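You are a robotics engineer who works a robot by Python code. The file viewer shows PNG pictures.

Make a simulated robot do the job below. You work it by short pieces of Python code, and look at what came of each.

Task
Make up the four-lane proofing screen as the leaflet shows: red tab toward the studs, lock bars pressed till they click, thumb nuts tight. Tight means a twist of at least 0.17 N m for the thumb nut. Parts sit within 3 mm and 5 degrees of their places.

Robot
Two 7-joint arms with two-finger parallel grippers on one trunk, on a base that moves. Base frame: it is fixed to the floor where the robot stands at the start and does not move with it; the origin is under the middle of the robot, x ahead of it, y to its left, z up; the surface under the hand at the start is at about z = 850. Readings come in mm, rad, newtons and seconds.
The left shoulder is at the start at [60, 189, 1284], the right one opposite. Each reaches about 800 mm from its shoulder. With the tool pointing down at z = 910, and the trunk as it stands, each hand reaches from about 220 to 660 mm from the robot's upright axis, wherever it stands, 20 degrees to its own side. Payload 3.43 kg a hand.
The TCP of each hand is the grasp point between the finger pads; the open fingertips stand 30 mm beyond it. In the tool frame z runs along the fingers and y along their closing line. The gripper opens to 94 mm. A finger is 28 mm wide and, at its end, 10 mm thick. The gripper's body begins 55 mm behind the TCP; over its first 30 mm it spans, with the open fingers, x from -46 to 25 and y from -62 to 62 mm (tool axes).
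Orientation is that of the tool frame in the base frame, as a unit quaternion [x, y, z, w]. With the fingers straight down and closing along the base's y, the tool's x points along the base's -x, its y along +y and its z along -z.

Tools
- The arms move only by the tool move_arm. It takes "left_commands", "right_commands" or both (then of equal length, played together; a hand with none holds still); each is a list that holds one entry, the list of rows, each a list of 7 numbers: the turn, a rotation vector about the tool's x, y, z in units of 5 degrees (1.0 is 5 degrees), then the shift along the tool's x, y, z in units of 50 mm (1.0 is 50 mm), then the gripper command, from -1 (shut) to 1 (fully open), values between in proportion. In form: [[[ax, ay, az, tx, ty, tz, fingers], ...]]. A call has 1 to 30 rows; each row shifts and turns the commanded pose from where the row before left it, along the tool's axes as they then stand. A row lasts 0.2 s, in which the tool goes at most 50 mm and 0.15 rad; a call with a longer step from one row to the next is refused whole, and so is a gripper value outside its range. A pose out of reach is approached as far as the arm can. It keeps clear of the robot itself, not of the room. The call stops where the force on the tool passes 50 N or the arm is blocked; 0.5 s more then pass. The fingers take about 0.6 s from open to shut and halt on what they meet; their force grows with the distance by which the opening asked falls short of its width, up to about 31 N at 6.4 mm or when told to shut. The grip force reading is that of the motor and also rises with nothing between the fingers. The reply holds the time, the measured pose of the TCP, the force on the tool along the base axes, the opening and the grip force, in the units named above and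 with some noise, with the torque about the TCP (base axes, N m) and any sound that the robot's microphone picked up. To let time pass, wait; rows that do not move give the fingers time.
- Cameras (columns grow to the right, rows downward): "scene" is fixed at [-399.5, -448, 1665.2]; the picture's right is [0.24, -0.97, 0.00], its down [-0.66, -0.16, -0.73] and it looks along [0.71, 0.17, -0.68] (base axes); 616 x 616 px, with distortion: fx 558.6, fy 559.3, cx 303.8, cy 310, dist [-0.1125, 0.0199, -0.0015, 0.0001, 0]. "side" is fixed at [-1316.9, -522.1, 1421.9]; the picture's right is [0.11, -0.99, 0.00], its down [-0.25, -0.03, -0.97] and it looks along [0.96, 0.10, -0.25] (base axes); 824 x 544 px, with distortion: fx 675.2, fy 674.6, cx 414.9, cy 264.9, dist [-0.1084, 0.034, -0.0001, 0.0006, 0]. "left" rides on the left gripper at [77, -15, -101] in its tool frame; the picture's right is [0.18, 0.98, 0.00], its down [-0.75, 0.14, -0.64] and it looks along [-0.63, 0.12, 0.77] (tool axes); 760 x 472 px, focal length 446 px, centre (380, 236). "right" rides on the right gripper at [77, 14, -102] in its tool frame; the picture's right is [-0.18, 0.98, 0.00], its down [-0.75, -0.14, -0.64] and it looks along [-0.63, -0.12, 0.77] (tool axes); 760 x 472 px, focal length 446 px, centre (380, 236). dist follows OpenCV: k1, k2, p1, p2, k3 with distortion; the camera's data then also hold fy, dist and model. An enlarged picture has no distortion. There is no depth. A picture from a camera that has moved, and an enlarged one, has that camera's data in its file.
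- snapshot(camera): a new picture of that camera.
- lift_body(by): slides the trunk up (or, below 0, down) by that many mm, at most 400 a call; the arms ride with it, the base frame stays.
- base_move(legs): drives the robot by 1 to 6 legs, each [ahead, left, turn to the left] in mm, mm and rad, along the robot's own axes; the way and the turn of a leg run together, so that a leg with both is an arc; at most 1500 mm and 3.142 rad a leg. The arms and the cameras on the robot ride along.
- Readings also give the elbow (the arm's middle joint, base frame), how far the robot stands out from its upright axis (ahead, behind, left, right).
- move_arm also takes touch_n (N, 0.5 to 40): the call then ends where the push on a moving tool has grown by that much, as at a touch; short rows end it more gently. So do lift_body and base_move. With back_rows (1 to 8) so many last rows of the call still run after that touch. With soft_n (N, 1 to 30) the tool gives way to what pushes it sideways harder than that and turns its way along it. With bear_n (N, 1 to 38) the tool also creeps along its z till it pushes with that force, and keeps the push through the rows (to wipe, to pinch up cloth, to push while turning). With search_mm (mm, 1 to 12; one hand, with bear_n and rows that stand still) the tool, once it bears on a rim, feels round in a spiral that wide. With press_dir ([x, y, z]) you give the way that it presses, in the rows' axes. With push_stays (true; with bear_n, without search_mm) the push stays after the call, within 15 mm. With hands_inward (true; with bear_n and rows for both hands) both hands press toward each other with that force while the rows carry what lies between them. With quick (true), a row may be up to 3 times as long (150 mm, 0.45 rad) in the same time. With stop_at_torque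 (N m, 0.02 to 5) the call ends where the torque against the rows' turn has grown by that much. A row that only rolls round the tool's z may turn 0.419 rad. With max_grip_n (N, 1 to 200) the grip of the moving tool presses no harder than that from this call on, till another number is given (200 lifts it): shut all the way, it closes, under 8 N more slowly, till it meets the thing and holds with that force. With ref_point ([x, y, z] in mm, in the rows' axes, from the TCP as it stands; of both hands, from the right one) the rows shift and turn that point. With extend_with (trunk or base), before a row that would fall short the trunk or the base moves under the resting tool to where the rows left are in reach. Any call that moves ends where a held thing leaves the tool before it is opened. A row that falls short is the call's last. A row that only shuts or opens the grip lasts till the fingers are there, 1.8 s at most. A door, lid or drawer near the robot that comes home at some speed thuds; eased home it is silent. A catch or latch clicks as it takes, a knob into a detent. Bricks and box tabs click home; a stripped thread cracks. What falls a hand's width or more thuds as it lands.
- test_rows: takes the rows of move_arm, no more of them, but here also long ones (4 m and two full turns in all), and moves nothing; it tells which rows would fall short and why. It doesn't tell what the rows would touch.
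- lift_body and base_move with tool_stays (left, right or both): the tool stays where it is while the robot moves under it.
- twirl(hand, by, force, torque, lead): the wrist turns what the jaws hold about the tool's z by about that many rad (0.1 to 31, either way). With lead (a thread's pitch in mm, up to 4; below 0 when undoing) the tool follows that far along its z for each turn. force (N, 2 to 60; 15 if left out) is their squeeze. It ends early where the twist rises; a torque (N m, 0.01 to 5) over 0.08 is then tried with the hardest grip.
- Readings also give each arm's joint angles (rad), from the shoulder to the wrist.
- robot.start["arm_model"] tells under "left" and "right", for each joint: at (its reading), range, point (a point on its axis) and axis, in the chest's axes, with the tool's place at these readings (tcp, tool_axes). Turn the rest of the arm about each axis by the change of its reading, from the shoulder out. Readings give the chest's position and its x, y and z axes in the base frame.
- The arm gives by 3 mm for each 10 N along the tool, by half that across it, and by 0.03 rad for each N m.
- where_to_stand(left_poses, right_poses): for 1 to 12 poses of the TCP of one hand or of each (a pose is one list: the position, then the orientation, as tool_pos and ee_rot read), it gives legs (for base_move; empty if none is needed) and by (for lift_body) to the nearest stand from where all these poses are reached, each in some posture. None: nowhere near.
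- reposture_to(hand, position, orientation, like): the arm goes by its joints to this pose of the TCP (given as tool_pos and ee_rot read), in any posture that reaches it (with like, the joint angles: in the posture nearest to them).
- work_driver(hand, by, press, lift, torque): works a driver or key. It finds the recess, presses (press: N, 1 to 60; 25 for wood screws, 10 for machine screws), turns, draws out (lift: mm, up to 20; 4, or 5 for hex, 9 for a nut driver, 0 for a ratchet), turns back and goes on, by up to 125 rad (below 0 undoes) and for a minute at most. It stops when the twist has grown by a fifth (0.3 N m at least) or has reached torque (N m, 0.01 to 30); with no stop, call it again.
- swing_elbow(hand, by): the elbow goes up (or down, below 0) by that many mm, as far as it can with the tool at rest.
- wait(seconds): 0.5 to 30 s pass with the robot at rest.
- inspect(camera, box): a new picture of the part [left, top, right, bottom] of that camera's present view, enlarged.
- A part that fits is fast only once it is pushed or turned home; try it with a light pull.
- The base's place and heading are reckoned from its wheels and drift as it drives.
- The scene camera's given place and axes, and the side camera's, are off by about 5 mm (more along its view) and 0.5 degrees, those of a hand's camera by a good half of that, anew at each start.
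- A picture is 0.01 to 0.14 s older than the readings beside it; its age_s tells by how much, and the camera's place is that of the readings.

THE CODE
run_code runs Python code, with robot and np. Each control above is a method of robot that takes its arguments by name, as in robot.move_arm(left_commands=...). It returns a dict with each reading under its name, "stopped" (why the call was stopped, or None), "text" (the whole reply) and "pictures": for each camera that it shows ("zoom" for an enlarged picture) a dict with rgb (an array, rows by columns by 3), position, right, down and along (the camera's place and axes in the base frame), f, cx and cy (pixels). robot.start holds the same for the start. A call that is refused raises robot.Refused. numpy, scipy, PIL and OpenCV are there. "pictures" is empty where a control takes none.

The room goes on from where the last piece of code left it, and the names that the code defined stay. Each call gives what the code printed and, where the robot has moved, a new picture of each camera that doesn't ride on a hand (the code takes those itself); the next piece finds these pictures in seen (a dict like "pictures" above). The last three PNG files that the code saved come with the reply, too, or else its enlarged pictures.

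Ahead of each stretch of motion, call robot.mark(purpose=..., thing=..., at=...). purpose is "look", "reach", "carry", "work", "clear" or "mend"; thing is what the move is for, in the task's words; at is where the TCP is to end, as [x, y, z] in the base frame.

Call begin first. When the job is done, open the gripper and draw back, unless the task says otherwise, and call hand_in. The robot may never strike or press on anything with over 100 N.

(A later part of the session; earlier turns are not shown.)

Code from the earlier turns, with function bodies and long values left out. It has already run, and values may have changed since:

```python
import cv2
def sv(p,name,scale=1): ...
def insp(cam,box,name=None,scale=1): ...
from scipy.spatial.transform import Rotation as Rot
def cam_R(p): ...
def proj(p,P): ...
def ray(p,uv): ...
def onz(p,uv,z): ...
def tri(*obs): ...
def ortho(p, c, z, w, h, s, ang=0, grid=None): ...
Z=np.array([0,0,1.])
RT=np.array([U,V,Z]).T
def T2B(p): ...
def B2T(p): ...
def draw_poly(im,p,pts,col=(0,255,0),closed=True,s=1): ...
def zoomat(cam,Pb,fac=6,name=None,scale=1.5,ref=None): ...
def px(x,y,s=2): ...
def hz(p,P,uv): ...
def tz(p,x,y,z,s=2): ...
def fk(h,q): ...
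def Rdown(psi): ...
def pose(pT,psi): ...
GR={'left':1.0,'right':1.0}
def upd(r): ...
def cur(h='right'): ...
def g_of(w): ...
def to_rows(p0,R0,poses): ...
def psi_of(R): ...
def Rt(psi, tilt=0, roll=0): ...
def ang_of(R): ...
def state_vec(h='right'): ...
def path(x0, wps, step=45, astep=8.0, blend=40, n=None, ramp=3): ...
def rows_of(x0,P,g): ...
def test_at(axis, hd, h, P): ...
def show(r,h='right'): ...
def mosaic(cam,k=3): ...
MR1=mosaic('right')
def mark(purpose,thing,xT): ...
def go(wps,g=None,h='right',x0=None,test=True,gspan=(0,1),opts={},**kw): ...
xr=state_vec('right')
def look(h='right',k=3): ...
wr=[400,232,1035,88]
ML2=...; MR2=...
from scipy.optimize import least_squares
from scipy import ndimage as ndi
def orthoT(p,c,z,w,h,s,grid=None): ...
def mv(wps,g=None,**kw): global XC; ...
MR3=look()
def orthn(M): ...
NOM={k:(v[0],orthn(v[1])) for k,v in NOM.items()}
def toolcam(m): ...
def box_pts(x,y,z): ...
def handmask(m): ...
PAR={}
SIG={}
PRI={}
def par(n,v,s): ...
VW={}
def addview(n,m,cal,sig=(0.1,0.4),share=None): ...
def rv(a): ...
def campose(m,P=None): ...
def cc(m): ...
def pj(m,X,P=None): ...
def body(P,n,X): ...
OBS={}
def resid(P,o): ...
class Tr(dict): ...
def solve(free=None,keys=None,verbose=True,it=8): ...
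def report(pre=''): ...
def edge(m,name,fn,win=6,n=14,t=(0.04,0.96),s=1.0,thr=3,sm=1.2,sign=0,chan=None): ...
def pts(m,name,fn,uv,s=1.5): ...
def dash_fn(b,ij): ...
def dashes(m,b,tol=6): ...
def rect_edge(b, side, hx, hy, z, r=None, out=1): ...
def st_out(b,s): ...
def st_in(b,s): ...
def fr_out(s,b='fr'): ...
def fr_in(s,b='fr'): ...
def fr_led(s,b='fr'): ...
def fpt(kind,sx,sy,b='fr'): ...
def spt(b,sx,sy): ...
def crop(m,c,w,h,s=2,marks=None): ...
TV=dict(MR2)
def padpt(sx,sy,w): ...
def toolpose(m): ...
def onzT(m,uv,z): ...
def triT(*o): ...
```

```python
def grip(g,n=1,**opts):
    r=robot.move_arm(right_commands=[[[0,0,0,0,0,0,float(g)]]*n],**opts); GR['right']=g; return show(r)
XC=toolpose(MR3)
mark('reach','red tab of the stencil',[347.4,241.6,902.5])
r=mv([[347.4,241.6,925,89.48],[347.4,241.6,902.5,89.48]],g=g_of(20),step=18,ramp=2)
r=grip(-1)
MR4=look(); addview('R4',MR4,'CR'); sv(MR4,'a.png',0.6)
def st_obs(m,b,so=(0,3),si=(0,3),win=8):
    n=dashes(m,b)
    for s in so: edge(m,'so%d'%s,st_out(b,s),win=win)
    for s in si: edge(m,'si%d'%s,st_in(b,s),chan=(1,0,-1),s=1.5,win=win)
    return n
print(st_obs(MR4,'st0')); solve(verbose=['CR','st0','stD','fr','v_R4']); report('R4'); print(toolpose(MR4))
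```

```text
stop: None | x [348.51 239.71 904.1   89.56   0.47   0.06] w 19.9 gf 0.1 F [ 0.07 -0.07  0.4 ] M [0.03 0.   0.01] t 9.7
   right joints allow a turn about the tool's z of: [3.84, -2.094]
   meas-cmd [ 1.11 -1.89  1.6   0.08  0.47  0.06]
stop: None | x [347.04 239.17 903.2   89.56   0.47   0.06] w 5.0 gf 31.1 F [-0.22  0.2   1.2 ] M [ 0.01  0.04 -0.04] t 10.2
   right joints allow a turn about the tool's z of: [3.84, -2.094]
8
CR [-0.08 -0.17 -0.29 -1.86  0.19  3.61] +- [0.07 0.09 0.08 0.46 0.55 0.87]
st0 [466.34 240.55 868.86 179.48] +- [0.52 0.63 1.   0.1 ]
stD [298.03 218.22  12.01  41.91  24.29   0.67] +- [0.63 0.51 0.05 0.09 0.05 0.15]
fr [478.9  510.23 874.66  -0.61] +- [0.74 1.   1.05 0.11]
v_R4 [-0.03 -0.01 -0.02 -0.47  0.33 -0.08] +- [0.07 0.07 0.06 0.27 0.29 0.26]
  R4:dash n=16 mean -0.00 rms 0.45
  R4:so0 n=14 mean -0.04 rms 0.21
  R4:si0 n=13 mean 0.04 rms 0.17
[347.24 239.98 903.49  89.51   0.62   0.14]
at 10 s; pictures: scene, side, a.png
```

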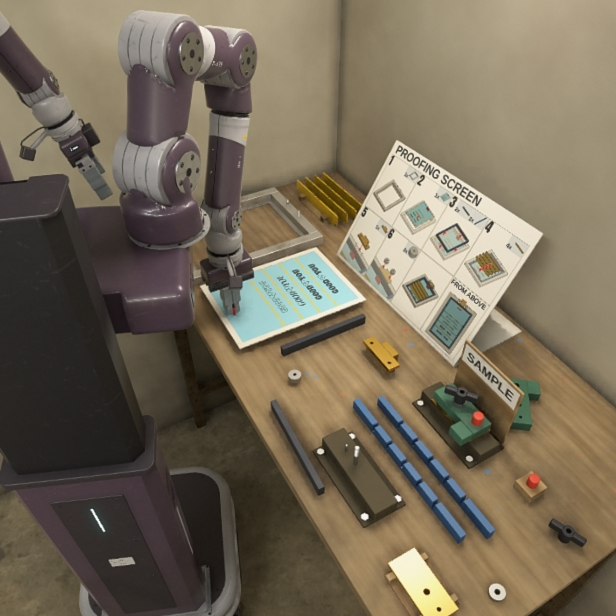

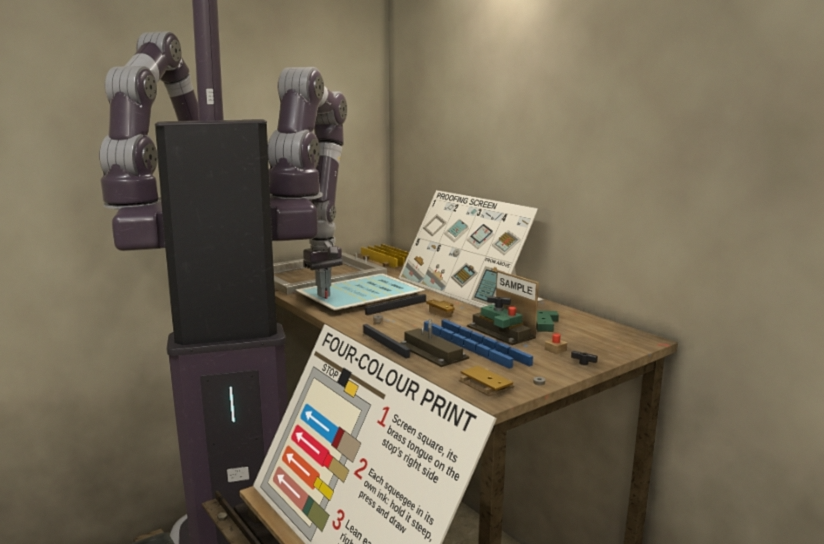

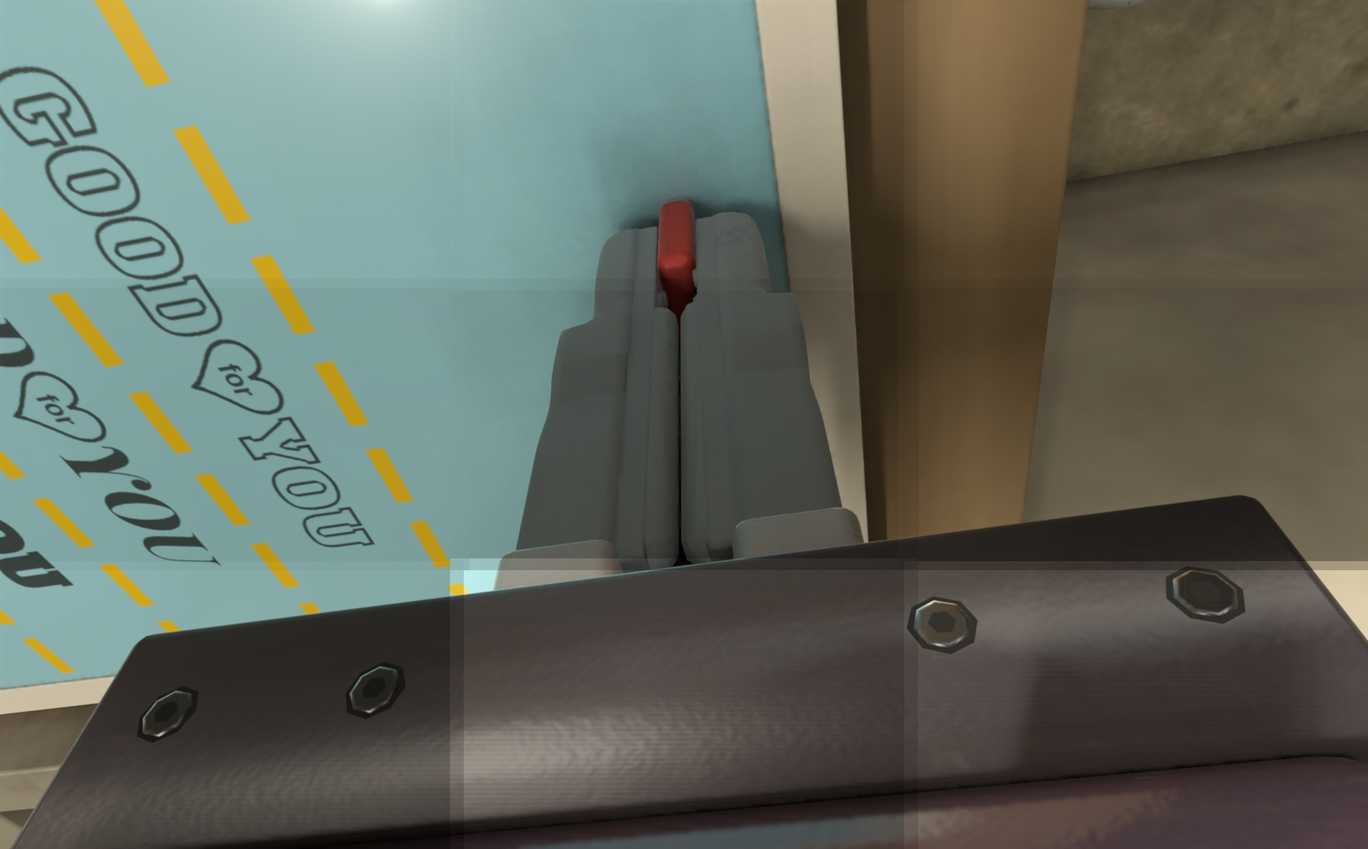

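```python
mark('carry','stencil with the red tab',[598,509,890])
r=mv([[349,243,955,89.48]],step=20,ramp=2)
MR5=look(); addview('R5',MR5,'CR')
par('st5',np.r_[PAR['st0']+[1.6,1.4,52,0],0,0],[10]*3+[5]*3)
for i in range(3):
    n=st_obs(MR5,'st5',win=14 if i==0 else 6); solve(free=['st5'],verbose=i==2)
report('R5'); print(toolpose(MR5))
sv(MR5,'a.png',0.5); z=zoomat('side',T2B([470,300,890]),4,'b.png',1.5)
```

```text
stop: None | x [348.04 240.97 955.4   89.56   0.51  -0.05] w 5.0 gf 31.0 F [ 0.98  0.32 -0.7 ] M [-0.03  0.08 -0.01] t 11.4
   right joints allow a turn about the tool's z of: [3.84, -2.443]
   meas-cmd [-0.96 -2.03  0.4   0.08  0.51 -0.05]
st5 [467.8  241.92 922.57 179.62  -0.07  -0.17] +- [0.03 0.04 0.06 0.03 0.11 0.08]
  R5:dash n=16 mean -0.01 rms 0.22
  R5:so0 n=14 mean -0.04 rms 0.13
  R5:si0 n=14 mean 0.10 rms 0.14
[348.81 241.08 957.6   89.56   0.64  -0.03]
at 11 s; pictures: scene, side, a.png, b.png
```

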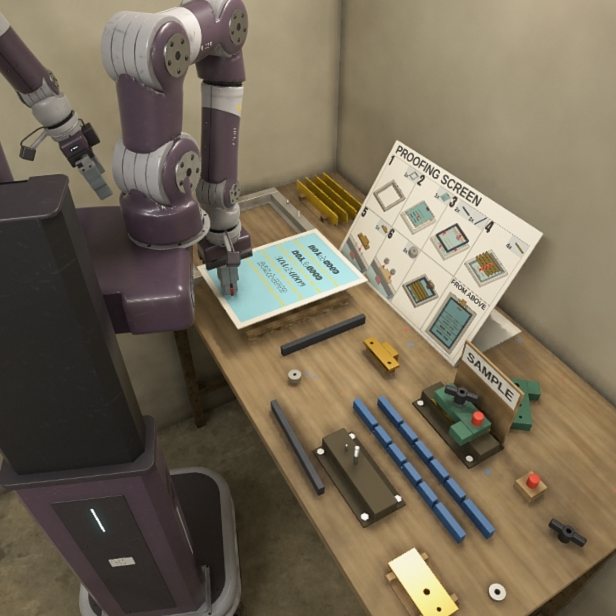

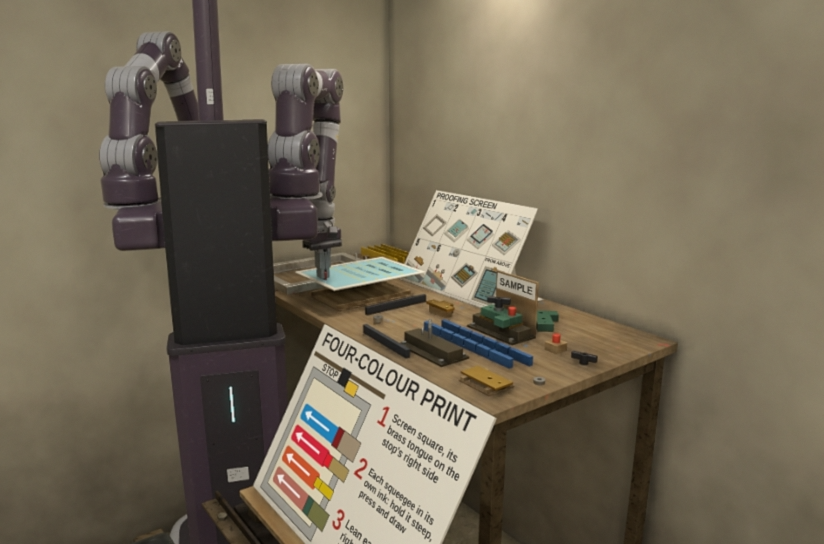

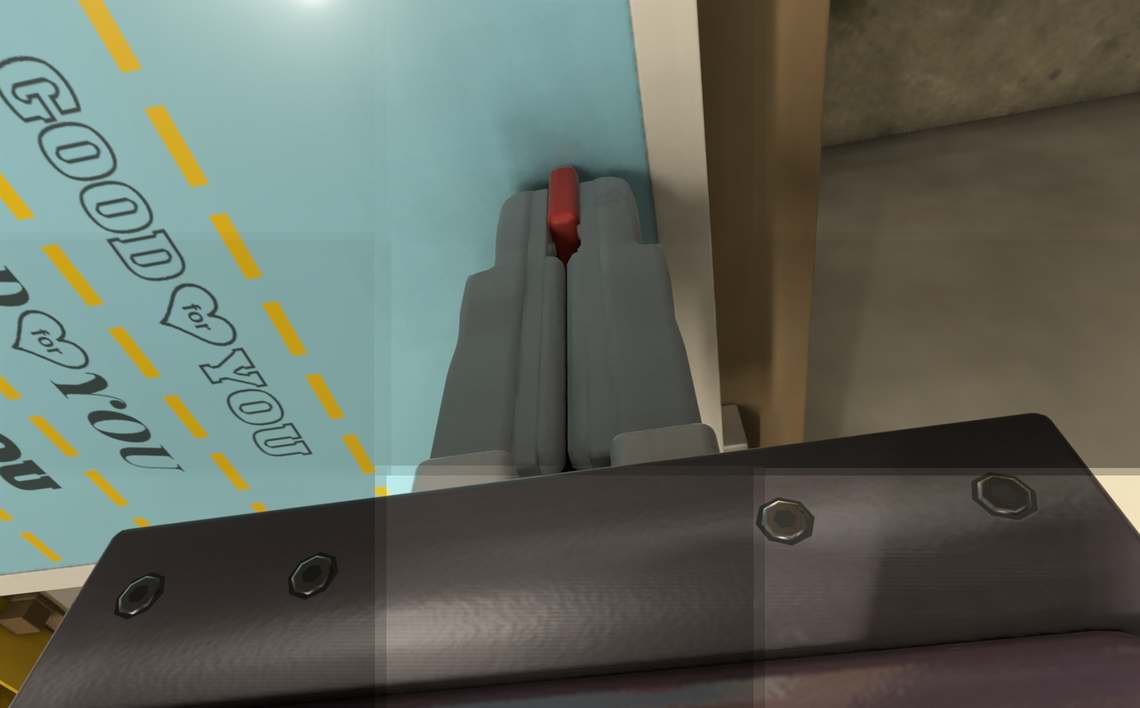

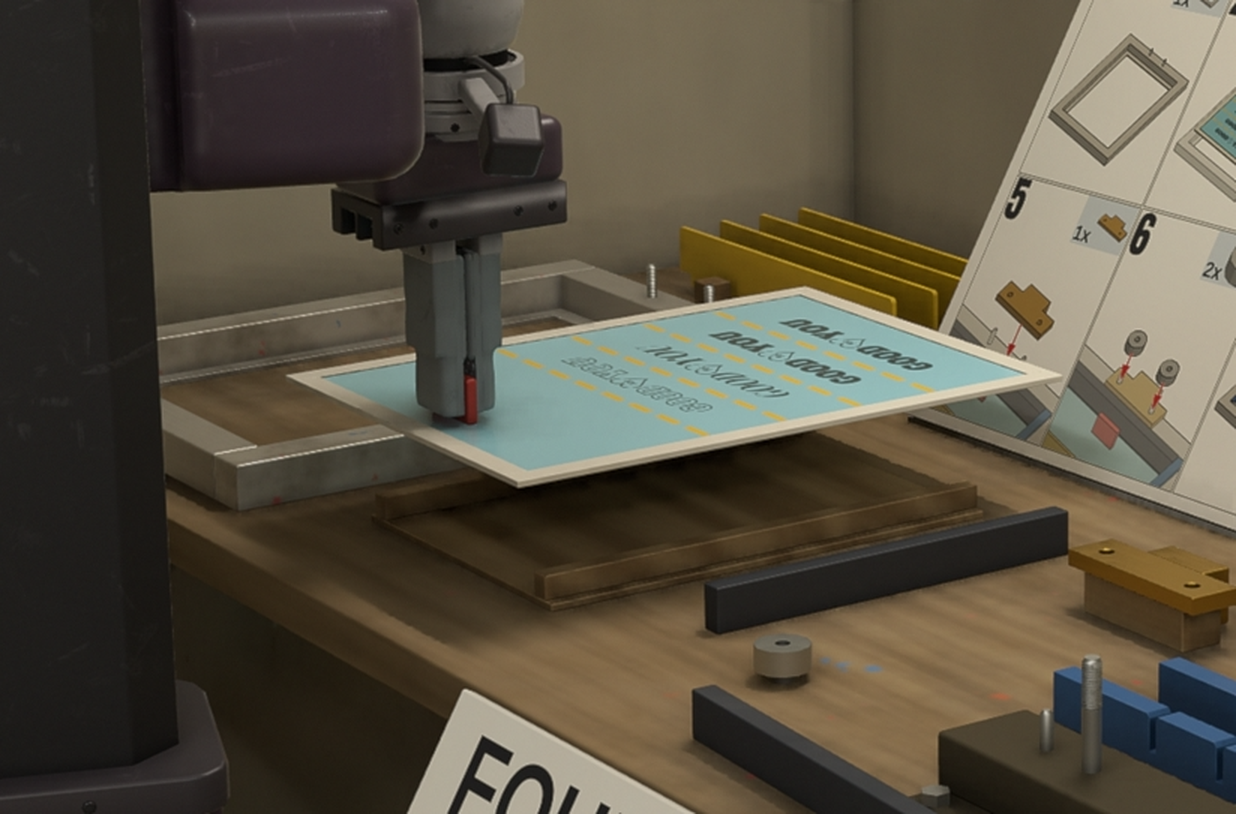

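```python
def Tt(x):
    T=np.eye(4); T[:3,:3]=RT.T@Rt(*x[3:]); T[:3,3]=x[:3]; return T
def Tb(a):
    P={'b':np.asarray(a,float)}; T=np.eye(4); T[:3,3]=a[:3]; T[:3,:3]=(body(P,'b',np.eye(3))-np.array(a[:3])).T; return T
def xt(T): return np.r_[T[:3,3],ang_of(RT@T[:3,:3])]
def xb(T):
    a=Rot.from_matrix(T[:3,:3]).as_euler('ZYX',degrees=True); return np.r_[T[:3,3],a[0],a[2],a[1]]
inv=np.linalg.inv
G_st=inv(Tt(toolpose(MR5)))@Tb(PAR['st5']); print(G_st)
tgt=xt(Tb(PAR['fr']+[0,0,16,0])@inv(G_st)); print(tgt)
XC=np.array([349,242,956.5,89.5,0.3,0])
wps=[[430,330,968,20],[tgt[0]-4,tgt[1]-2,965,tgt[3],tgt[4],tgt[5]],tgt]
P=path(XC,wps,blend=30,astep=8.3); print(len(P))
C=np.array([[sx*149,sy*109,-3,1] for sx in(-1,1) for sy in(-1,1)]).T
A=np.array([(Tt(x)@G_st@C)[:3].T for x in P]); print(A.reshape(-1,3).min(0),A.reshape(-1,3).max(0))
r=mv(wps,blend=30,astep=8.3)
MR6=look(); addview('R6',MR6,'CR',sig=(0.1,0.6)); ML6=look('left'); addview('L6',ML6,'CL',sig=(0.1,0.6))
sv(MR6,'a.png',0.6); sv(ML6,'b.png',0.6)
```

```text
[[   0.      1.     -0.01   -1.37]
 [   1.     -0.     -0.   -119.  ]
 [  -0.     -0.01   -1.     34.98]
 [   0.      0.      0.      1.  ]]
[597.99 510.57 925.34 -90.66   0.57   0.14]
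25
[259.97  30.15 887.66] [671.68 620.8  931.02]
stop: None | x [599.77 510.91 926.6  -90.44   0.45  -0.2 ] w 5.0 gf 31.0 F [-0.25 -0.86 -0.9 ] M [-0.   -0.06  0.  ] t 17.0
   right joints allow a turn about the tool's z of: [0.524, -5.236]
   meas-cmd [ 1.77  0.35  1.26  0.22 -0.13 -0.33]
at 17 s; pictures: scene, side, a.png, b.png
```

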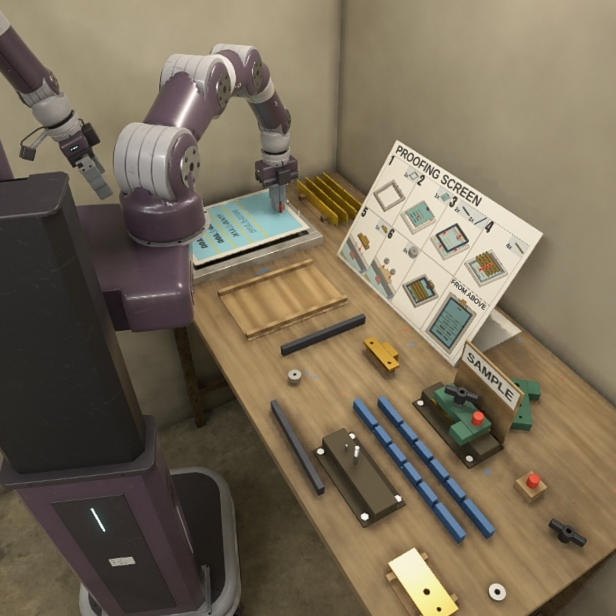

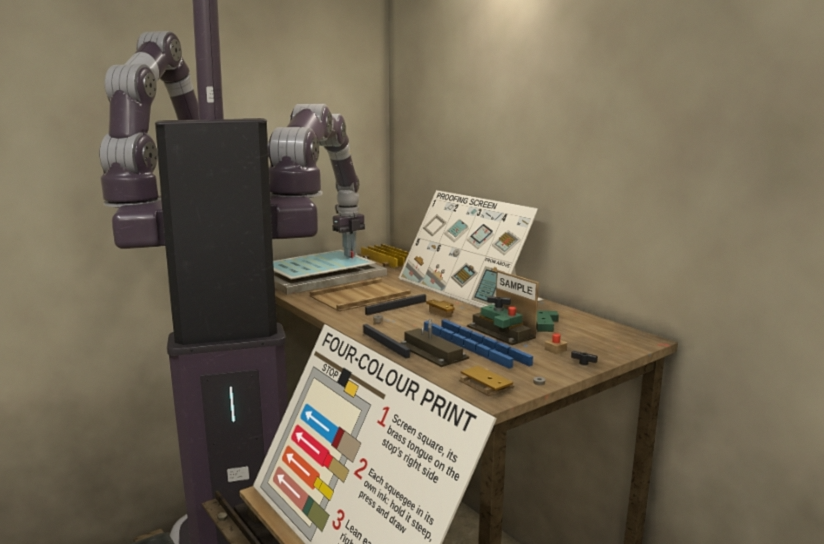

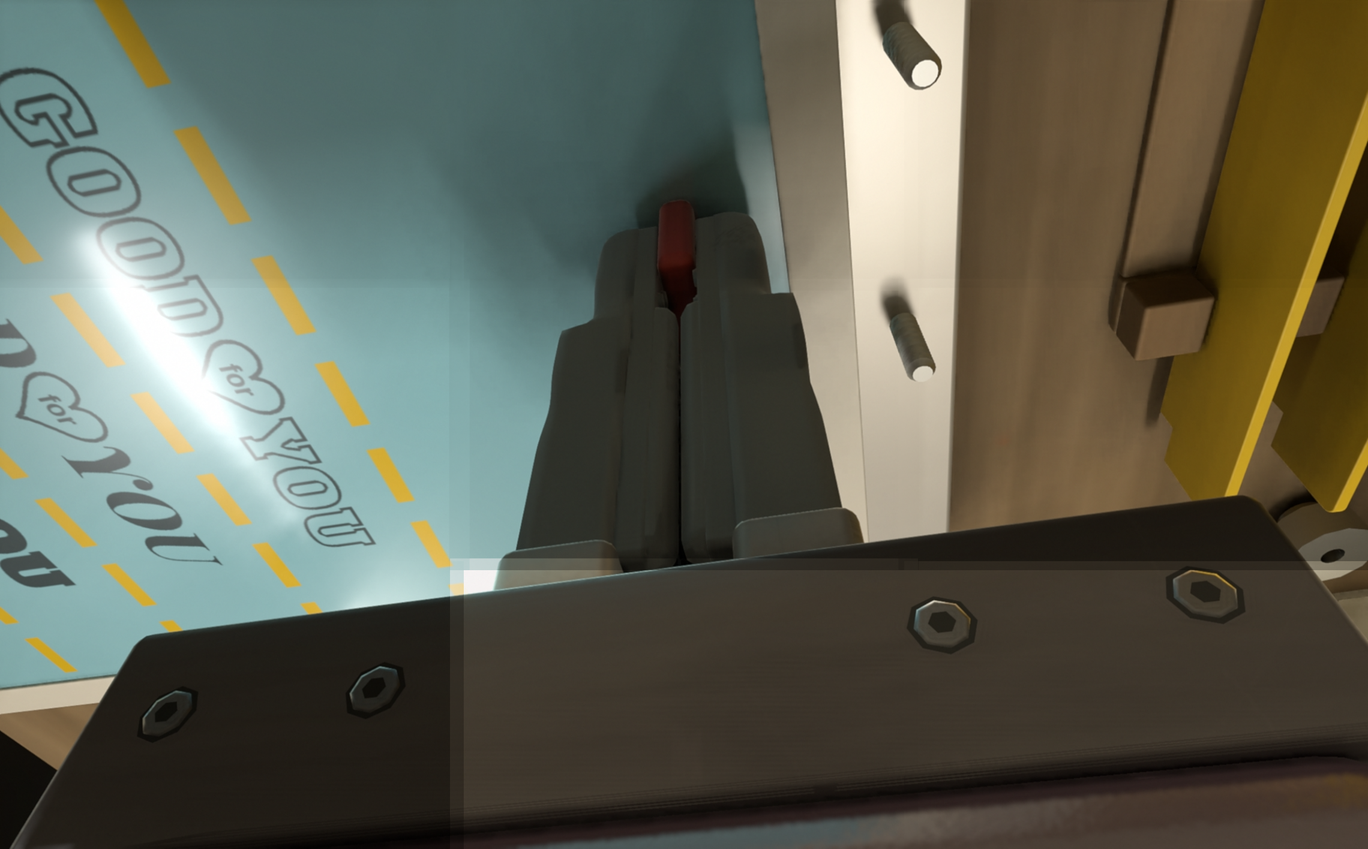

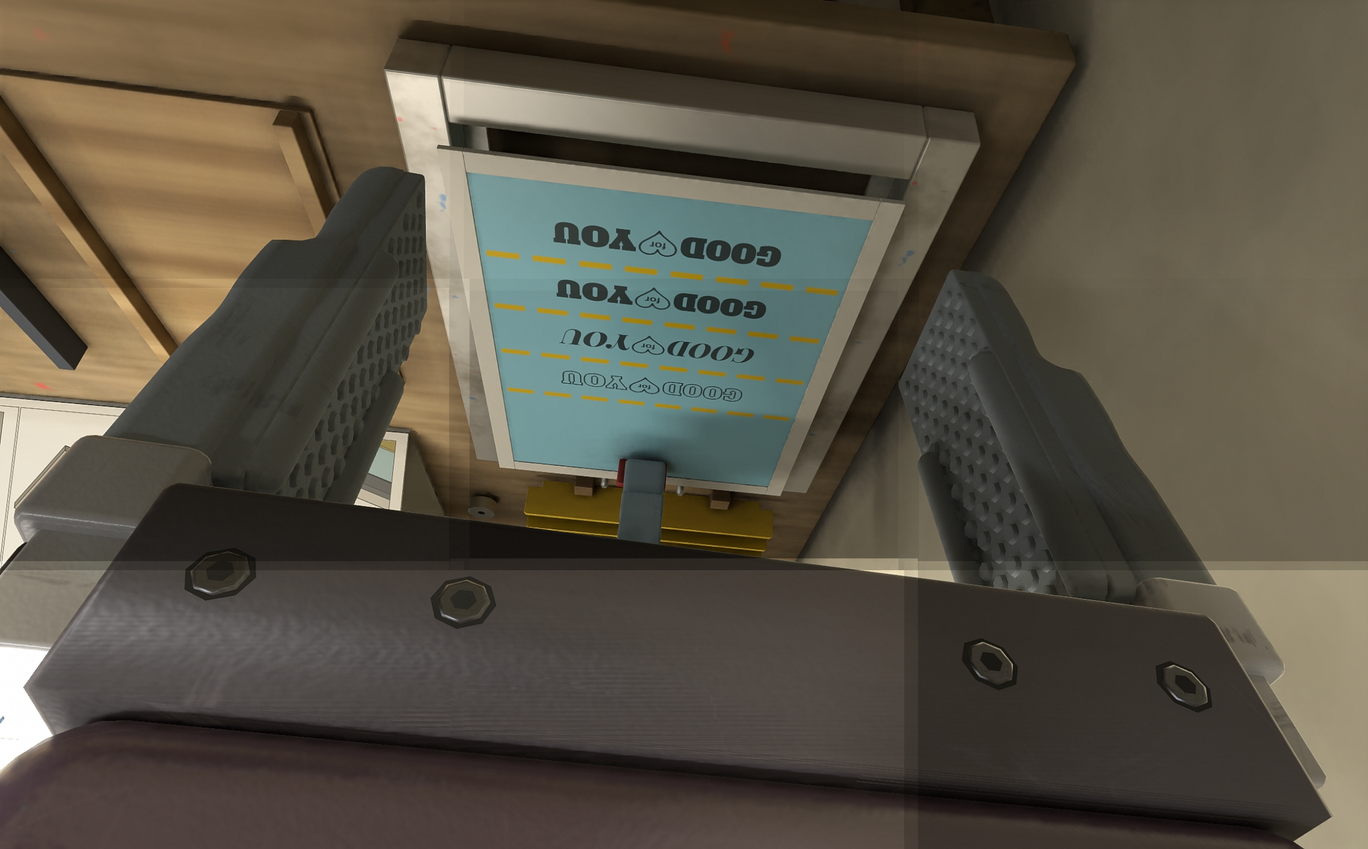

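```python
par('stud',[18.5,12.0],[2,0.5])  # height, distance from the outer edge
def stud_fn(sy,b='fr'): return lambda P: body(P,b,[P['frD'][0]/2+P['frD'][2]-P['stud'][1],sy*P['frD'][5]/2,P['stud'][0]])
def blob(m,q,r,fn):
    x0,y0=max(0,int(q[0]-r)),max(0,int(q[1]-r)); pa=m['rgb'][y0:y0+2*r,x0:x0+2*r].astype(float)
    lab,k=ndi.label(fn(pa)); l=lab[int(q[1]-y0),int(q[0]-x0)]; assert l>0
    M=ndi.binary_fill_holes(lab==l); yy,xx=np.nonzero(M); return np.array([xx.mean()+x0,yy.mean()+y0]),M.sum()
for sy,q in ((1,(925,73)),(-1,(923,373))):
    c,a=blob(MR6,px(*q,.6),50,lambda p:p.mean(2)>205); print(c,a); pts(MR6,'stud%d'%sy,stud_fn(sy),c,0.7)
pts(MR1,'stud-1',stud_fn(-1),px(811,486,.7),2.5); pts(MR1,'stud1',stud_fn(1),px(873,569,.7),2.5)
pts(ML2,'stud-1',stud_fn(-1),px(706,568,.7),2.5); pts(ML2,'stud1',stud_fn(1),px(794,576,.7),2.5)
par('st6',xb(Tt(toolpose(MR6))@G_st),[5]*3+[2]*3)
for k,sx,sy,a,b in (('o',-1,-1,385,69),('o',-1,1,979,143),('o',1,1,807,492),('o',1,-1,476,459)): pts(ML6,'p%s%d%d'%(k,sx,sy),fpt(k,sx,sy),px(a,b,.6),6)
for i in range(3):
    w=10 if i==0 else 5
    st_obs(MR6,'st6',win=w); st_obs(ML6,'st6',so=(0,1,3),si=(0,1,2,3),win=w)
    edge(MR6,'fo0',fr_out(0),win=w+4 if i==0 else w)
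    for s in (1,3): edge(ML6,'fo%d'%s,fr_out(s),win=w)
    edge(ML6,'fi2',fr_in(2),win=w)
    solve(verbose=i==2 and ['CR','CL','st6','stD','fr','frD','stud','v_R6','v_L6'])
report('R6'); report('L6'); print(toolpose(MR6)); print('stencil in frame',xb(inv(Tb(PAR['fr']))@Tb(PAR['st6'])))
```

```text
[1541.36  122.02] 1435
Traceback (most recent call last):
  File "code26", line 9, in <module>
    c,a=blob(MR6,px(*q,.6),50,lambda p:p.mean(2)>205); print(c,a); pts(MR6,'stud%d'%sy,stud_fn(sy),c,0.7)
        ~~~~^^^^^^^^^^^^^^^^^^^^^^^^^^^^^^^^^^^^^^^^^
  File "code26", line 6, in blob
    lab,k=ndi.label(fn(pa)); l=lab[int(q[1]-y0),int(q[0]-x0)]; assert l>0
                                                                      ^^^
AssertionError
at 17 s; pictures: none, as the robot has not moved
```

```python
def brightblob(m,q,r=50,k=0.85):
    v=m['rgb'][int(q[1])-2:int(q[1])+3,int(q[0])-2:int(q[0])+3].mean(); return blob(m,q,r,lambda p:p.mean(2)>k*v)
for sy,q in ((1,(925,73)),(-1,(923,373))):
    c,a=brightblob(MR6,px(*q,.6)); print(c,a); pts(MR6,'stud%d'%sy,stud_fn(sy),c,0.7)
pts(MR1,'stud-1',stud_fn(-1),px(811,486,.7),2.5); pts(MR1,'stud1',stud_fn(1),px(873,569,.7),2.5)
pts(ML2,'stud-1',stud_fn(-1),px(706,568,.7),2.5); pts(ML2,'stud1',stud_fn(1),px(794,576,.7),2.5)
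par('st6',xb(Tt(toolpose(MR6))@G_st),[5]*3+[2]*3)
for k,sx,sy,a,b in (('o',-1,-1,385,69),('o',-1,1,979,143),('o',1,1,807,492),('o',1,-1,476,459)): pts(ML6,'p%s%d%d'%(k,sx,sy),fpt(k,sx,sy),px(a,b,.6),6)
for i in range(3):
    w=10 if i==0 else 5
    st_obs(MR6,'st6',win=w); st_obs(ML6,'st6',so=(0,1,3),si=(0,1,2,3),win=w)
    edge(MR6,'fo0',fr_out(0),win=w+4 if i==0 else w)
    for s in (1,3): edge(ML6,'fo%d'%s,fr_out(s),win=w)
    edge(ML6,'fi2',fr_in(2),win=w)
    solve(verbose=i==2 and ['CR','CL','st6','stD','fr','frD','stud','v_R6','v_L6'])
report('R6'); report('L6'); print(toolpose(MR6)); print('stencil in frame',xb(inv(Tb(PAR['fr']))@Tb(PAR['st6'])))
```

```text
[1541.35  122.01] 1441
[1540.11  630.06] 7227
CR [-0.06 -0.17 -0.3  -2.01  0.42  4.38] +- [0.06 0.08 0.07 0.4  0.53 0.73]
CL [ 0.05 -0.06  0.22  1.11  0.12  0.13] +- [0.08 0.1  0.09 0.82 0.87 0.97]
stD [298.66 218.72  12.    42.02  24.37   0.82] +- [0.48 0.38 0.04 0.07 0.04 0.11]
fr [479.53 511.17 874.28  -0.65] +- [0.42 0.44 0.87 0.09]
frD [301.   221.2   23.74  20.96  12.78  60.52   0.66] +- [0.65 0.65 0.31 0.74 0.44 0.19 0.37]
v_R6 [ 0.    0.02 -0.03 -0.26 -0.08  0.71] +- [0.08 0.07 0.07 0.53 0.49 0.45]
v_L6 [-0.01 -0.04 -0.02 -0.16 -0.25  0.64] +- [0.07 0.07 0.08 0.47 0.45 0.38]
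stud [19.16 11.3 ] +- [0.44 0.15]
st6 [480.44 508.99 889.8   -0.39   0.13  -0.34] +- [0.4  0.44 0.85 0.09 0.08 0.06]
  R6:stud1 n=2 mean 0.22 rms 0.34
  R6:stud-1 n=2 mean -1.12 rms 1.49
  R6:dash n=16 mean 0.07 rms 0.46
  R6:so0 n=14 mean -0.06 rms 0.23
  R6:si0 n=14 mean 0.47 rms 0.64
  R6:fo0 n=14 mean -0.10 rms 0.22
  L6:po-1-1 n=2 mean -0.75 rms 2.14
  L6:po-11 n=2 mean 3.55 rms 3.73
  L6:po11 n=2 mean 0.19 rms 2.76
  L6:po1-1 n=2 mean 1.19 rms 1.26
  L6:dash n=64 mean 0.02 rms 0.15
  L6:so0 n=10 mean 0.04 rms 0.12
  L6:so1 n=14 mean -0.05 rms 0.10
  L6:so3 n=14 mean 0.44 rms 1.16
  L6:si0 n=12 mean -0.02 rms 0.18
  L6:si1 n=14 mean 0.25 rms 0.25
  L6:si2 n=14 mean -0.26 rms 0.26
  L6:si3 n=14 mean 0.25 rms 0.25
  L6:fo1 n=14 mean 0.03 rms 0.26
  L6:fo3 n=14 mean -0.08 rms 0.63
  L6:fi2 n=14 mean -0.19 rms 0.27
[599.69 510.19 926.02 -90.53   0.42  -0.13]
stencil in frame [ 0.93 -2.17 15.52  0.26  0.13 -0.34]
at 17 s; pictures: none, as the robot has not moved
```

```python
def circ(m,X,r,z=None,dr=0.8,sign=-1,n=48,ang=(0,360),it=2):
    # centre of a level circle near X (table frame); returns its pixel, radius, rms
    X=np.array(X,float)
    for _ in range(it):
        a=np.radians(np.linspace(*ang,n,endpoint=False)); rr=np.arange(r-dr-.3,r+dr+.3,0.02)
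        G=X+np.stack([np.cos(a)[:,None]*rr,np.sin(a)[:,None]*rr,np.zeros((n,len(rr)))],-1)
        q=pj(m,G).astype(np.float32); pr=cv2.remap(m['rgb'].astype(np.float32),q[...,0],q[...,1],cv2.INTER_LINEAR)
        g=ndi.gaussian_filter1d(pr,7,axis=1,order=1); g=(np.linalg.norm(g,axis=2) if sign==0 else sign*g.mean(2))[:,15:-15]
        R=rr[15+g.argmax(1)]; E=np.c_[np.cos(a)*R,np.sin(a)*R]
        s=least_squares(lambda p:np.hypot(*(E-p[:2]).T)-p[2],[0,0,r],loss='cauchy',f_scale=0.06)
        X[:2]+=s.x[:2]; r=s.x[2]; dr=min(dr,0.5)
    return pj(m,X),X,r,np.median(np.abs(s.fun))
for sy,q in ((1,(925,73)),(-1,(923,373))):
    c,X,r_,e=circ(MR6,onzT(MR6,px(*q,.6),893),2.2,dr=0.4); print(c,X,r_,e); pts(MR6,'stud%d'%sy,stud_fn(sy),c,0.7)
solve(verbose=['CR','CL','st6','stD','fr','frD','stud','v_R6','v_L6'])
print(toolpose(MR6)); print('stencil in frame',xb(inv(Tb(PAR['fr']))@Tb(PAR['st6'])))
G_st=inv(Tt(toolpose(MR6)))@Tb(PAR['st6']); print(xt(Tb(PAR['fr']+[0,0,5,0])@inv(G_st)))
```

```text
[1541.19  122.05] [642.84 539.43 893.  ] 2.021118036049456 0.01836706839444524
[1537.57  623.25] [642.17 479.75 893.  ] 2.015975879805261 0.01972447861579474
CR [-0.05 -0.18 -0.3  -2.05  0.4   4.35] +- [0.06 0.08 0.07 0.4  0.53 0.73]
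CL [ 0.05 -0.06  0.21  1.14  0.22  0.07] +- [0.08 0.1  0.09 0.82 0.87 0.97]
stD [298.68 218.75  12.01  42.02  24.37   0.81] +- [0.48 0.38 0.04 0.07 0.04 0.11]
fr [479.61 511.2  874.23  -0.66] +- [0.42 0.44 0.87 0.09]
frD [301.   221.29  23.74  20.98  12.77  59.91   0.66] +- [0.65 0.65 0.31 0.74 0.44 0.19 0.37]
v_R6 [ 0.01  0.   -0.04 -0.28 -0.03  0.61] +- [0.08 0.07 0.07 0.53 0.49 0.45]
v_L6 [-0.   -0.04 -0.02 -0.19 -0.31  0.61] +- [0.07 0.07 0.08 0.47 0.45 0.38]
stud [18.4  11.22] +- [0.44 0.15]
st6 [480.45 509.   889.87  -0.39   0.14  -0.35] +- [0.4  0.44 0.85 0.09 0.08 0.06]
[599.7  510.21 926.14 -90.53   0.43  -0.15]
stencil in frame [ 0.86 -2.19 15.64  0.27  0.14 -0.35]
[599.08 511.94 914.77 -90.79   0.57   0.2 ]
at 17 s; pictures: none, as the robot has not moved
```

```python
NV=[7]
def fit_st():
    global G_st
    k=NV[0]; NV[0]+=1
    a=look(); addview('R%d'%k,a,'CR',sig=(0.1,0.6)); b=look('left'); addview('L%d'%k,b,'CL',sig=(0.1,0.6))
    bn='st%d'%k; par(bn,xb(Tt(toolpose(a))@G_st),[5]*3+[2]*3)
    for i in range(3):
        w=10 if i==0 else 5
        st_obs(a,bn,win=w); st_obs(b,bn,so=(),si=(0,1,2,3),win=w)
        edge(a,'fo0',fr_out(0),win=w+8 if i==0 else w)
        for s in (1,3): edge(b,'fo%d'%s,fr_out(s),win=w)
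        edge(b,'fi2',fr_in(2),win=w)
        if i:
          for sy in(1,-1):
            X=stud_fn(sy)(PAR); q=pj(a,X)
            if 40<q[1]<1000:
                c,X,r_,e=circ(a,X,2.02,dr=1.0,it=3)
                if e<0.06 and abs(r_-2.02)<0.12: pts(a,'stud%d'%sy,stud_fn(sy),c,0.7)
        solve(free=[bn,a['vp'],b['vp']],verbose=False)
    print([ (kk,round(float(np.sqrt(np.mean(resid(PAR,o)**2))),1)) for kk,o in OBS.items() if o['view'] in (a['name'],b['name'])])
    G_st=inv(Tt(toolpose(a)))@Tb(PAR[bn])
    print('tool',toolpose(a)); print('stencil in frame',xb(inv(Tb(PAR['fr']))@Tb(PAR[bn])))
    return a,b
XC=toolpose(MR6); tgt=xt(Tb(PAR['fr']+[0,0,6,0])@inv(G_st))
r=mv([tgt],step=6,ramp=2)
a,b=fit_st()
```

```text
stop: None | x [598.64 510.73 915.4  -90.91   0.71   0.4 ] w 5.0 gf 31.0 F [0.68 0.73 0.1 ] M [ 0.01 -0.08  0.02] t 18.0
   right joints allow a turn about the tool's z of: [0.524, -5.236]
   meas-cmd [-0.44 -1.21 -0.37 -0.11  0.14  0.2 ]
[('R7:dash', 0.6), ('L7:dash', 0.2), ('R7:stud1', 0.2), ('R7:stud-1', 0.8), ('R7:so0', 0.6), ('R7:si0', 0.8), ('L7:si0', 0.1), ('L7:si1', 0.1), ('L7:si2', 0.2), ('L7:si3', 0.2), ('R7:fo0', 0.4), ('L7:fo1', 0.2), ('L7:fo3', 0.5), ('L7:fi2', 0.3)]
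tool [600.05 511.33 915.86 -91.03   0.73   0.48]
stencil in frame [ 0.71 -0.18  6.62 -0.31 -0.14  0.34]
at 18 s; pictures: scene, side, 180_zoom.png, 181_zoom.png, 182_zoom.png
```

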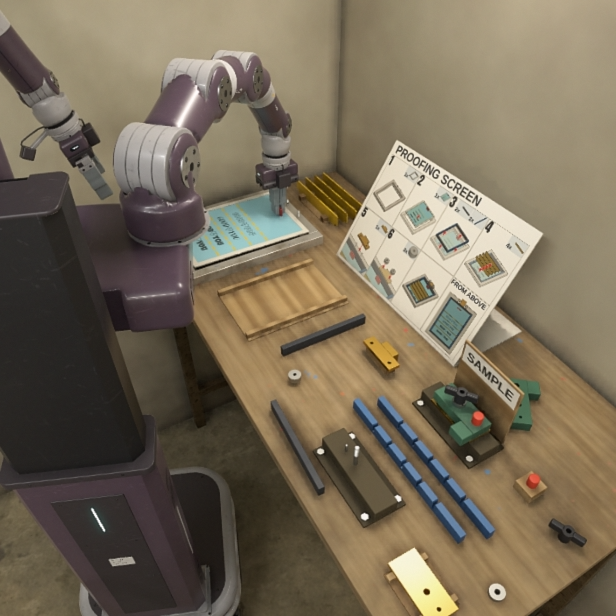

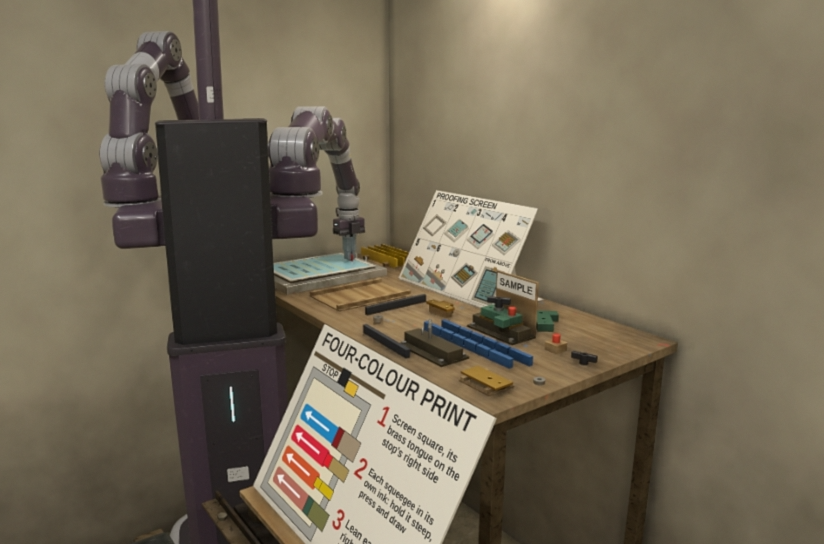

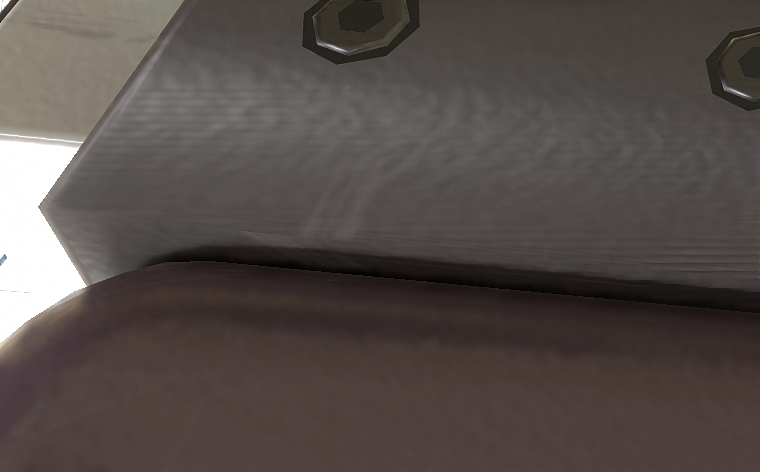

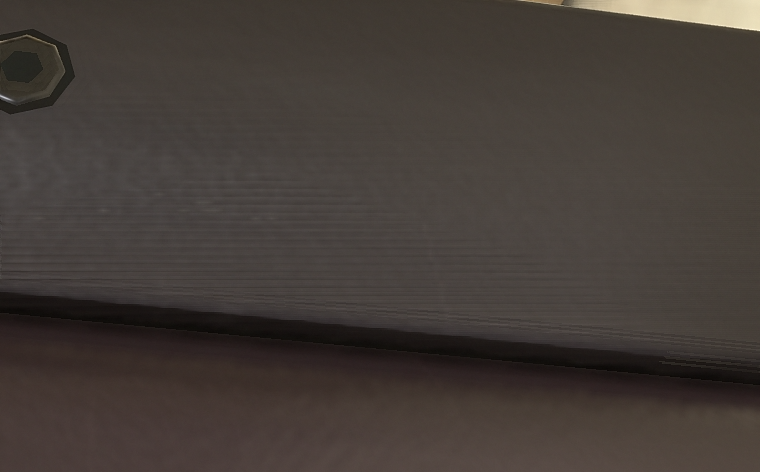

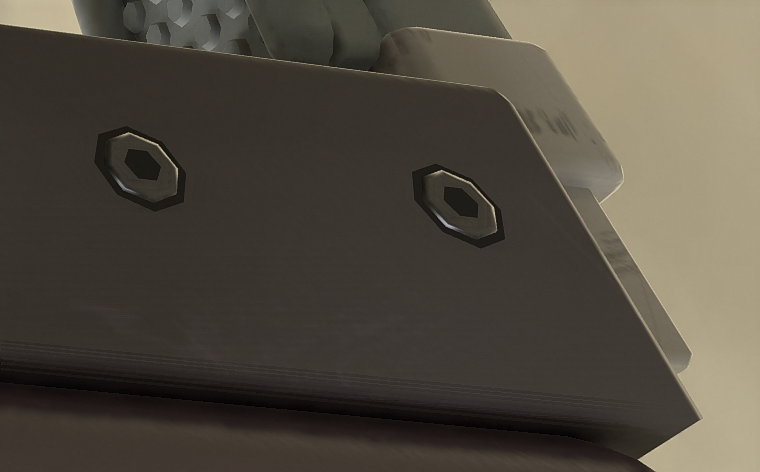

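```python
f6=lambda w: np.r_[w,np.zeros(6-len(w))].astype(float)
T2=Tt(f6(wr)); T3=Tt(f6([346.5,241,945,89.7]))
E4=T3@inv(Tt(f6([344.44,242.63,944.49,89.87,-0.32,-0.09]))); T4=E4@Tt(f6([347.4,241.6,902.5,89.48])); T5=E4@Tt(f6([349,243,955,89.48]))
T6=T5@inv(Tt(f6([349,242,956.5,89.5,0.3,0])))@Tt(f6([597.99,510.57,925.34,-90.66,0.57,0.14]))
T7=T6@inv(Tt(f6([599.7,510.21,926.14,-90.53,0.43,-0.15])))@Tt(XC)
for T,n in ((Tt(xr),'R1'),(T2,'R2'),(T3,'R3'),(T4,'R4'),(T5,'R5'),(T6,'R6'),(T7,'R7')):
    m=VW[n]; print(n,xt(T),toolpose(m)-xt(T),m['x']-toolpose(m))
sv(crop(a,(1400,500),800,1000,1),'a.png'); sv(crop(b,(1130,450),1100,900,1.2),'b.png')
```

```text
R1 [ 550.39  314.12 1115.2    69.49   -0.09   -0.13] [-0.5   0.94 -0.47  0.14  0.16 -0.02] [ 0.5  -0.94  0.47 -0.14 -0.16  0.02]
R2 [ 400.  232. 1035.   88.   -0.   -0.] [-1.54  1.29 -0.   -0.24  0.17  0.09] [ 1.25 -0.99 -0.6   0.09  0.05 -0.01]
R3 [346.5 241.  945.   89.7  -0.   -0. ] [-2.15  1.86 -0.59  0.16 -0.29 -0.07] [-0.32 -0.62  0.19  0.06 -0.07  0.05]
R4 [349.52 240.2  903.01  89.31   0.32   0.09] [-2.09  0.13  0.48  0.19  0.31  0.07] [-0.39 -1.16 -0.29  0.06 -0.17 -0.1 ]
R5 [351.04 241.3  955.52  89.31   0.32   0.09] [-2.01  0.1   2.15  0.24  0.34 -0.11] [-0.99 -0.43 -2.26  0.01 -0.15 -0.03]
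R6 [600.97 509.05 924.83 -90.85   0.55   0.05] [-1.28  1.16  1.3   0.32 -0.12 -0.2 ] [ 0.07  0.7   0.46  0.09  0.01 -0.05]
R7 [600.32 510.77 914.46 -91.11   0.69   0.4 ] [-0.27  0.56  1.4   0.09  0.04  0.08] [-1.41 -0.59 -0.46  0.12 -0.02 -0.08]
at 18 s; pictures: a.png, b.png
```

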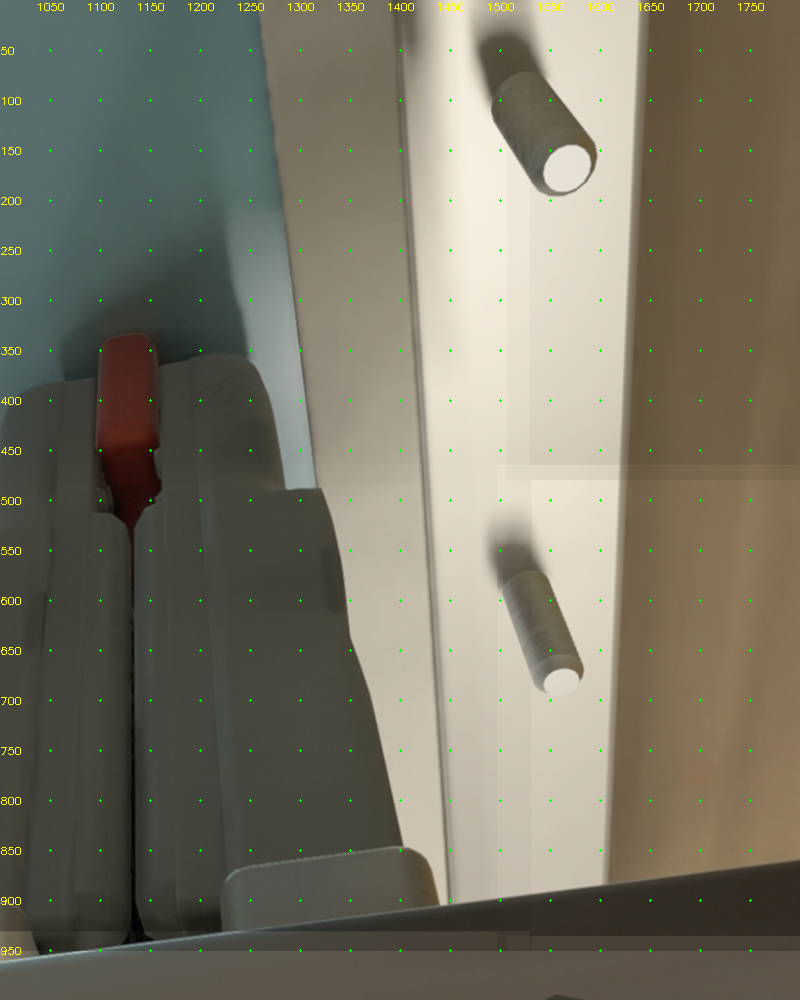

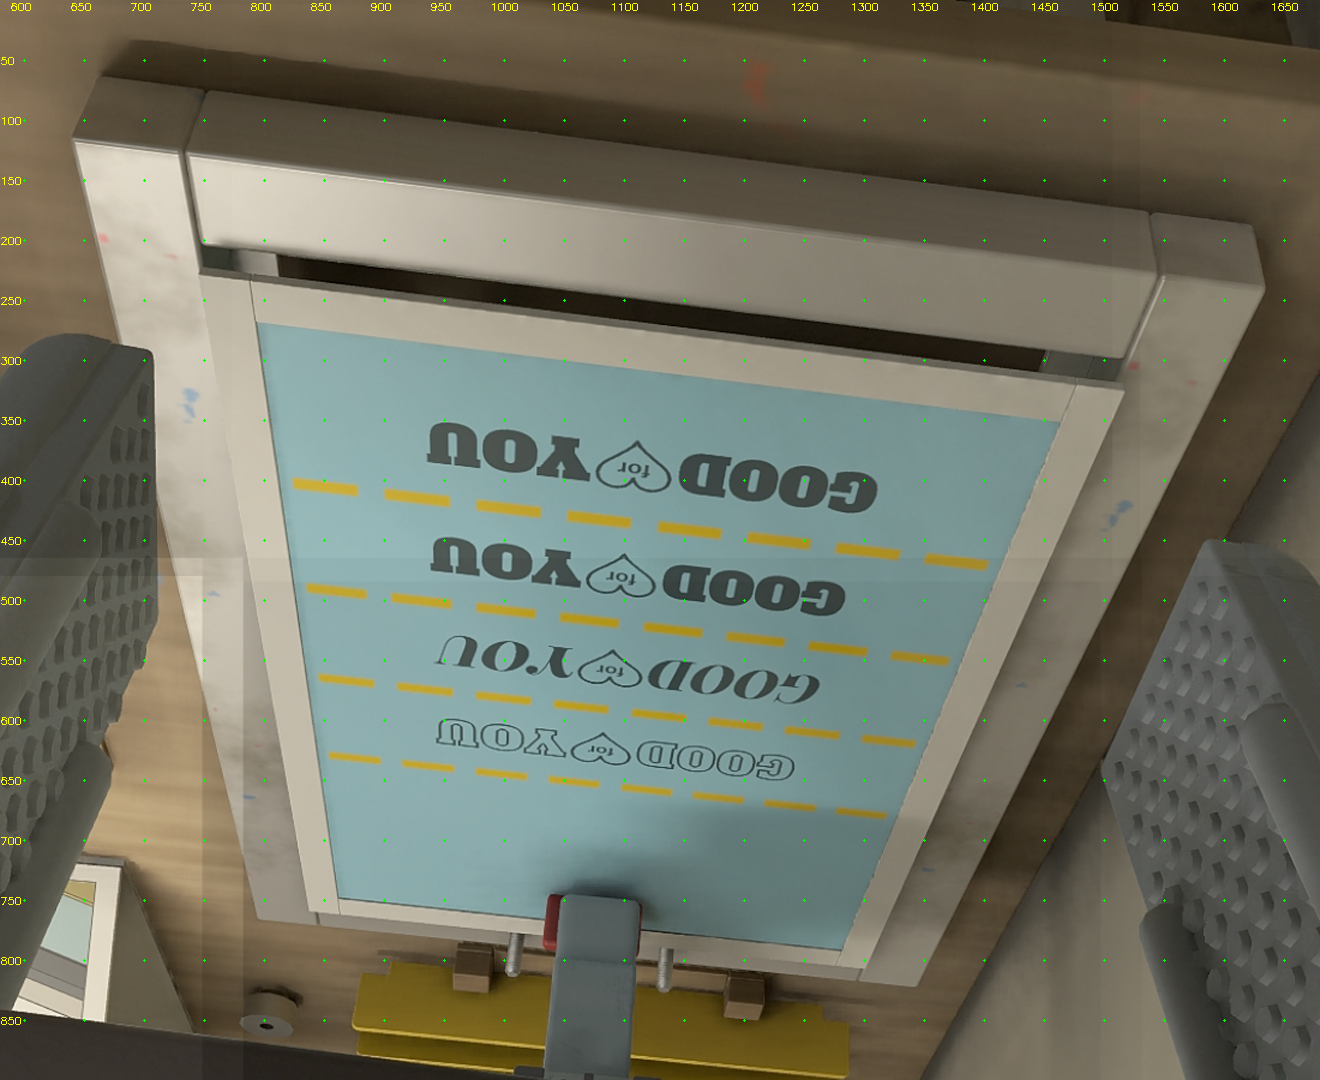

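```python
def corr(xnow,xtgt,gp=0.8,gr=0.6):
    # start pose to assume so that only part of the seen error is corrected
    x=np.array(xnow,float); t=f6(xtgt); t3=t[3]; x[3]=t3+((x[3]-t3+180)%360-180)
    x[:2]=t[:2]+gp*(x[:2]-t[:2]); x[3:]=t[3:]+gr*(x[3:]-t[3:]); return x
tgt=xt(Tb(PAR['fr']+[0,0,4,0])@inv(G_st)); XC=corr(toolpose(a),tgt)
r=mv([tgt,tgt-[0,0,9,0,0,0]],step=2.5,ramp=1,blend=1,opts=dict(touch_n=2.5))
a,b=fit_st(); sv(crop(b,(1130,450),1100,900,1.0),'b.png')
```

```text
stop: None | x [597.69 511.62 903.3  -90.8    0.52   0.57] w 5.0 gf 31.0 F [-0.25 -0.86 -0.2 ] M [0.04 0.31 0.02] t 19.3
   right joints allow a turn about the tool's z of: [0.524, -5.236]
   meas-cmd [-1.43 -0.46 -1.66 -0.07 -0.07  0.43]
[('R8:dash', 1.2), ('L8:dash', 0.5), ('R8:stud1', 0.5), ('R8:stud-1', 0.1), ('R8:so0', 0.3), ('R8:si0', 1.0), ('L8:si0', 0.2), ('L8:si1', 0.5), ('L8:si2', 0.1), ('L8:si3', 0.5), ('R8:fo0', 0.3), ('L8:fo1', 0.5), ('L8:fo3', 0.8), ('L8:fi2', 0.9)]
tool [597.55 511.86 904.05 -90.89   0.55   0.41]
stencil in frame [-1.97  0.1  -3.17 -0.13  0.    1.31]
at 19 s; pictures: scene, side, b.png
```

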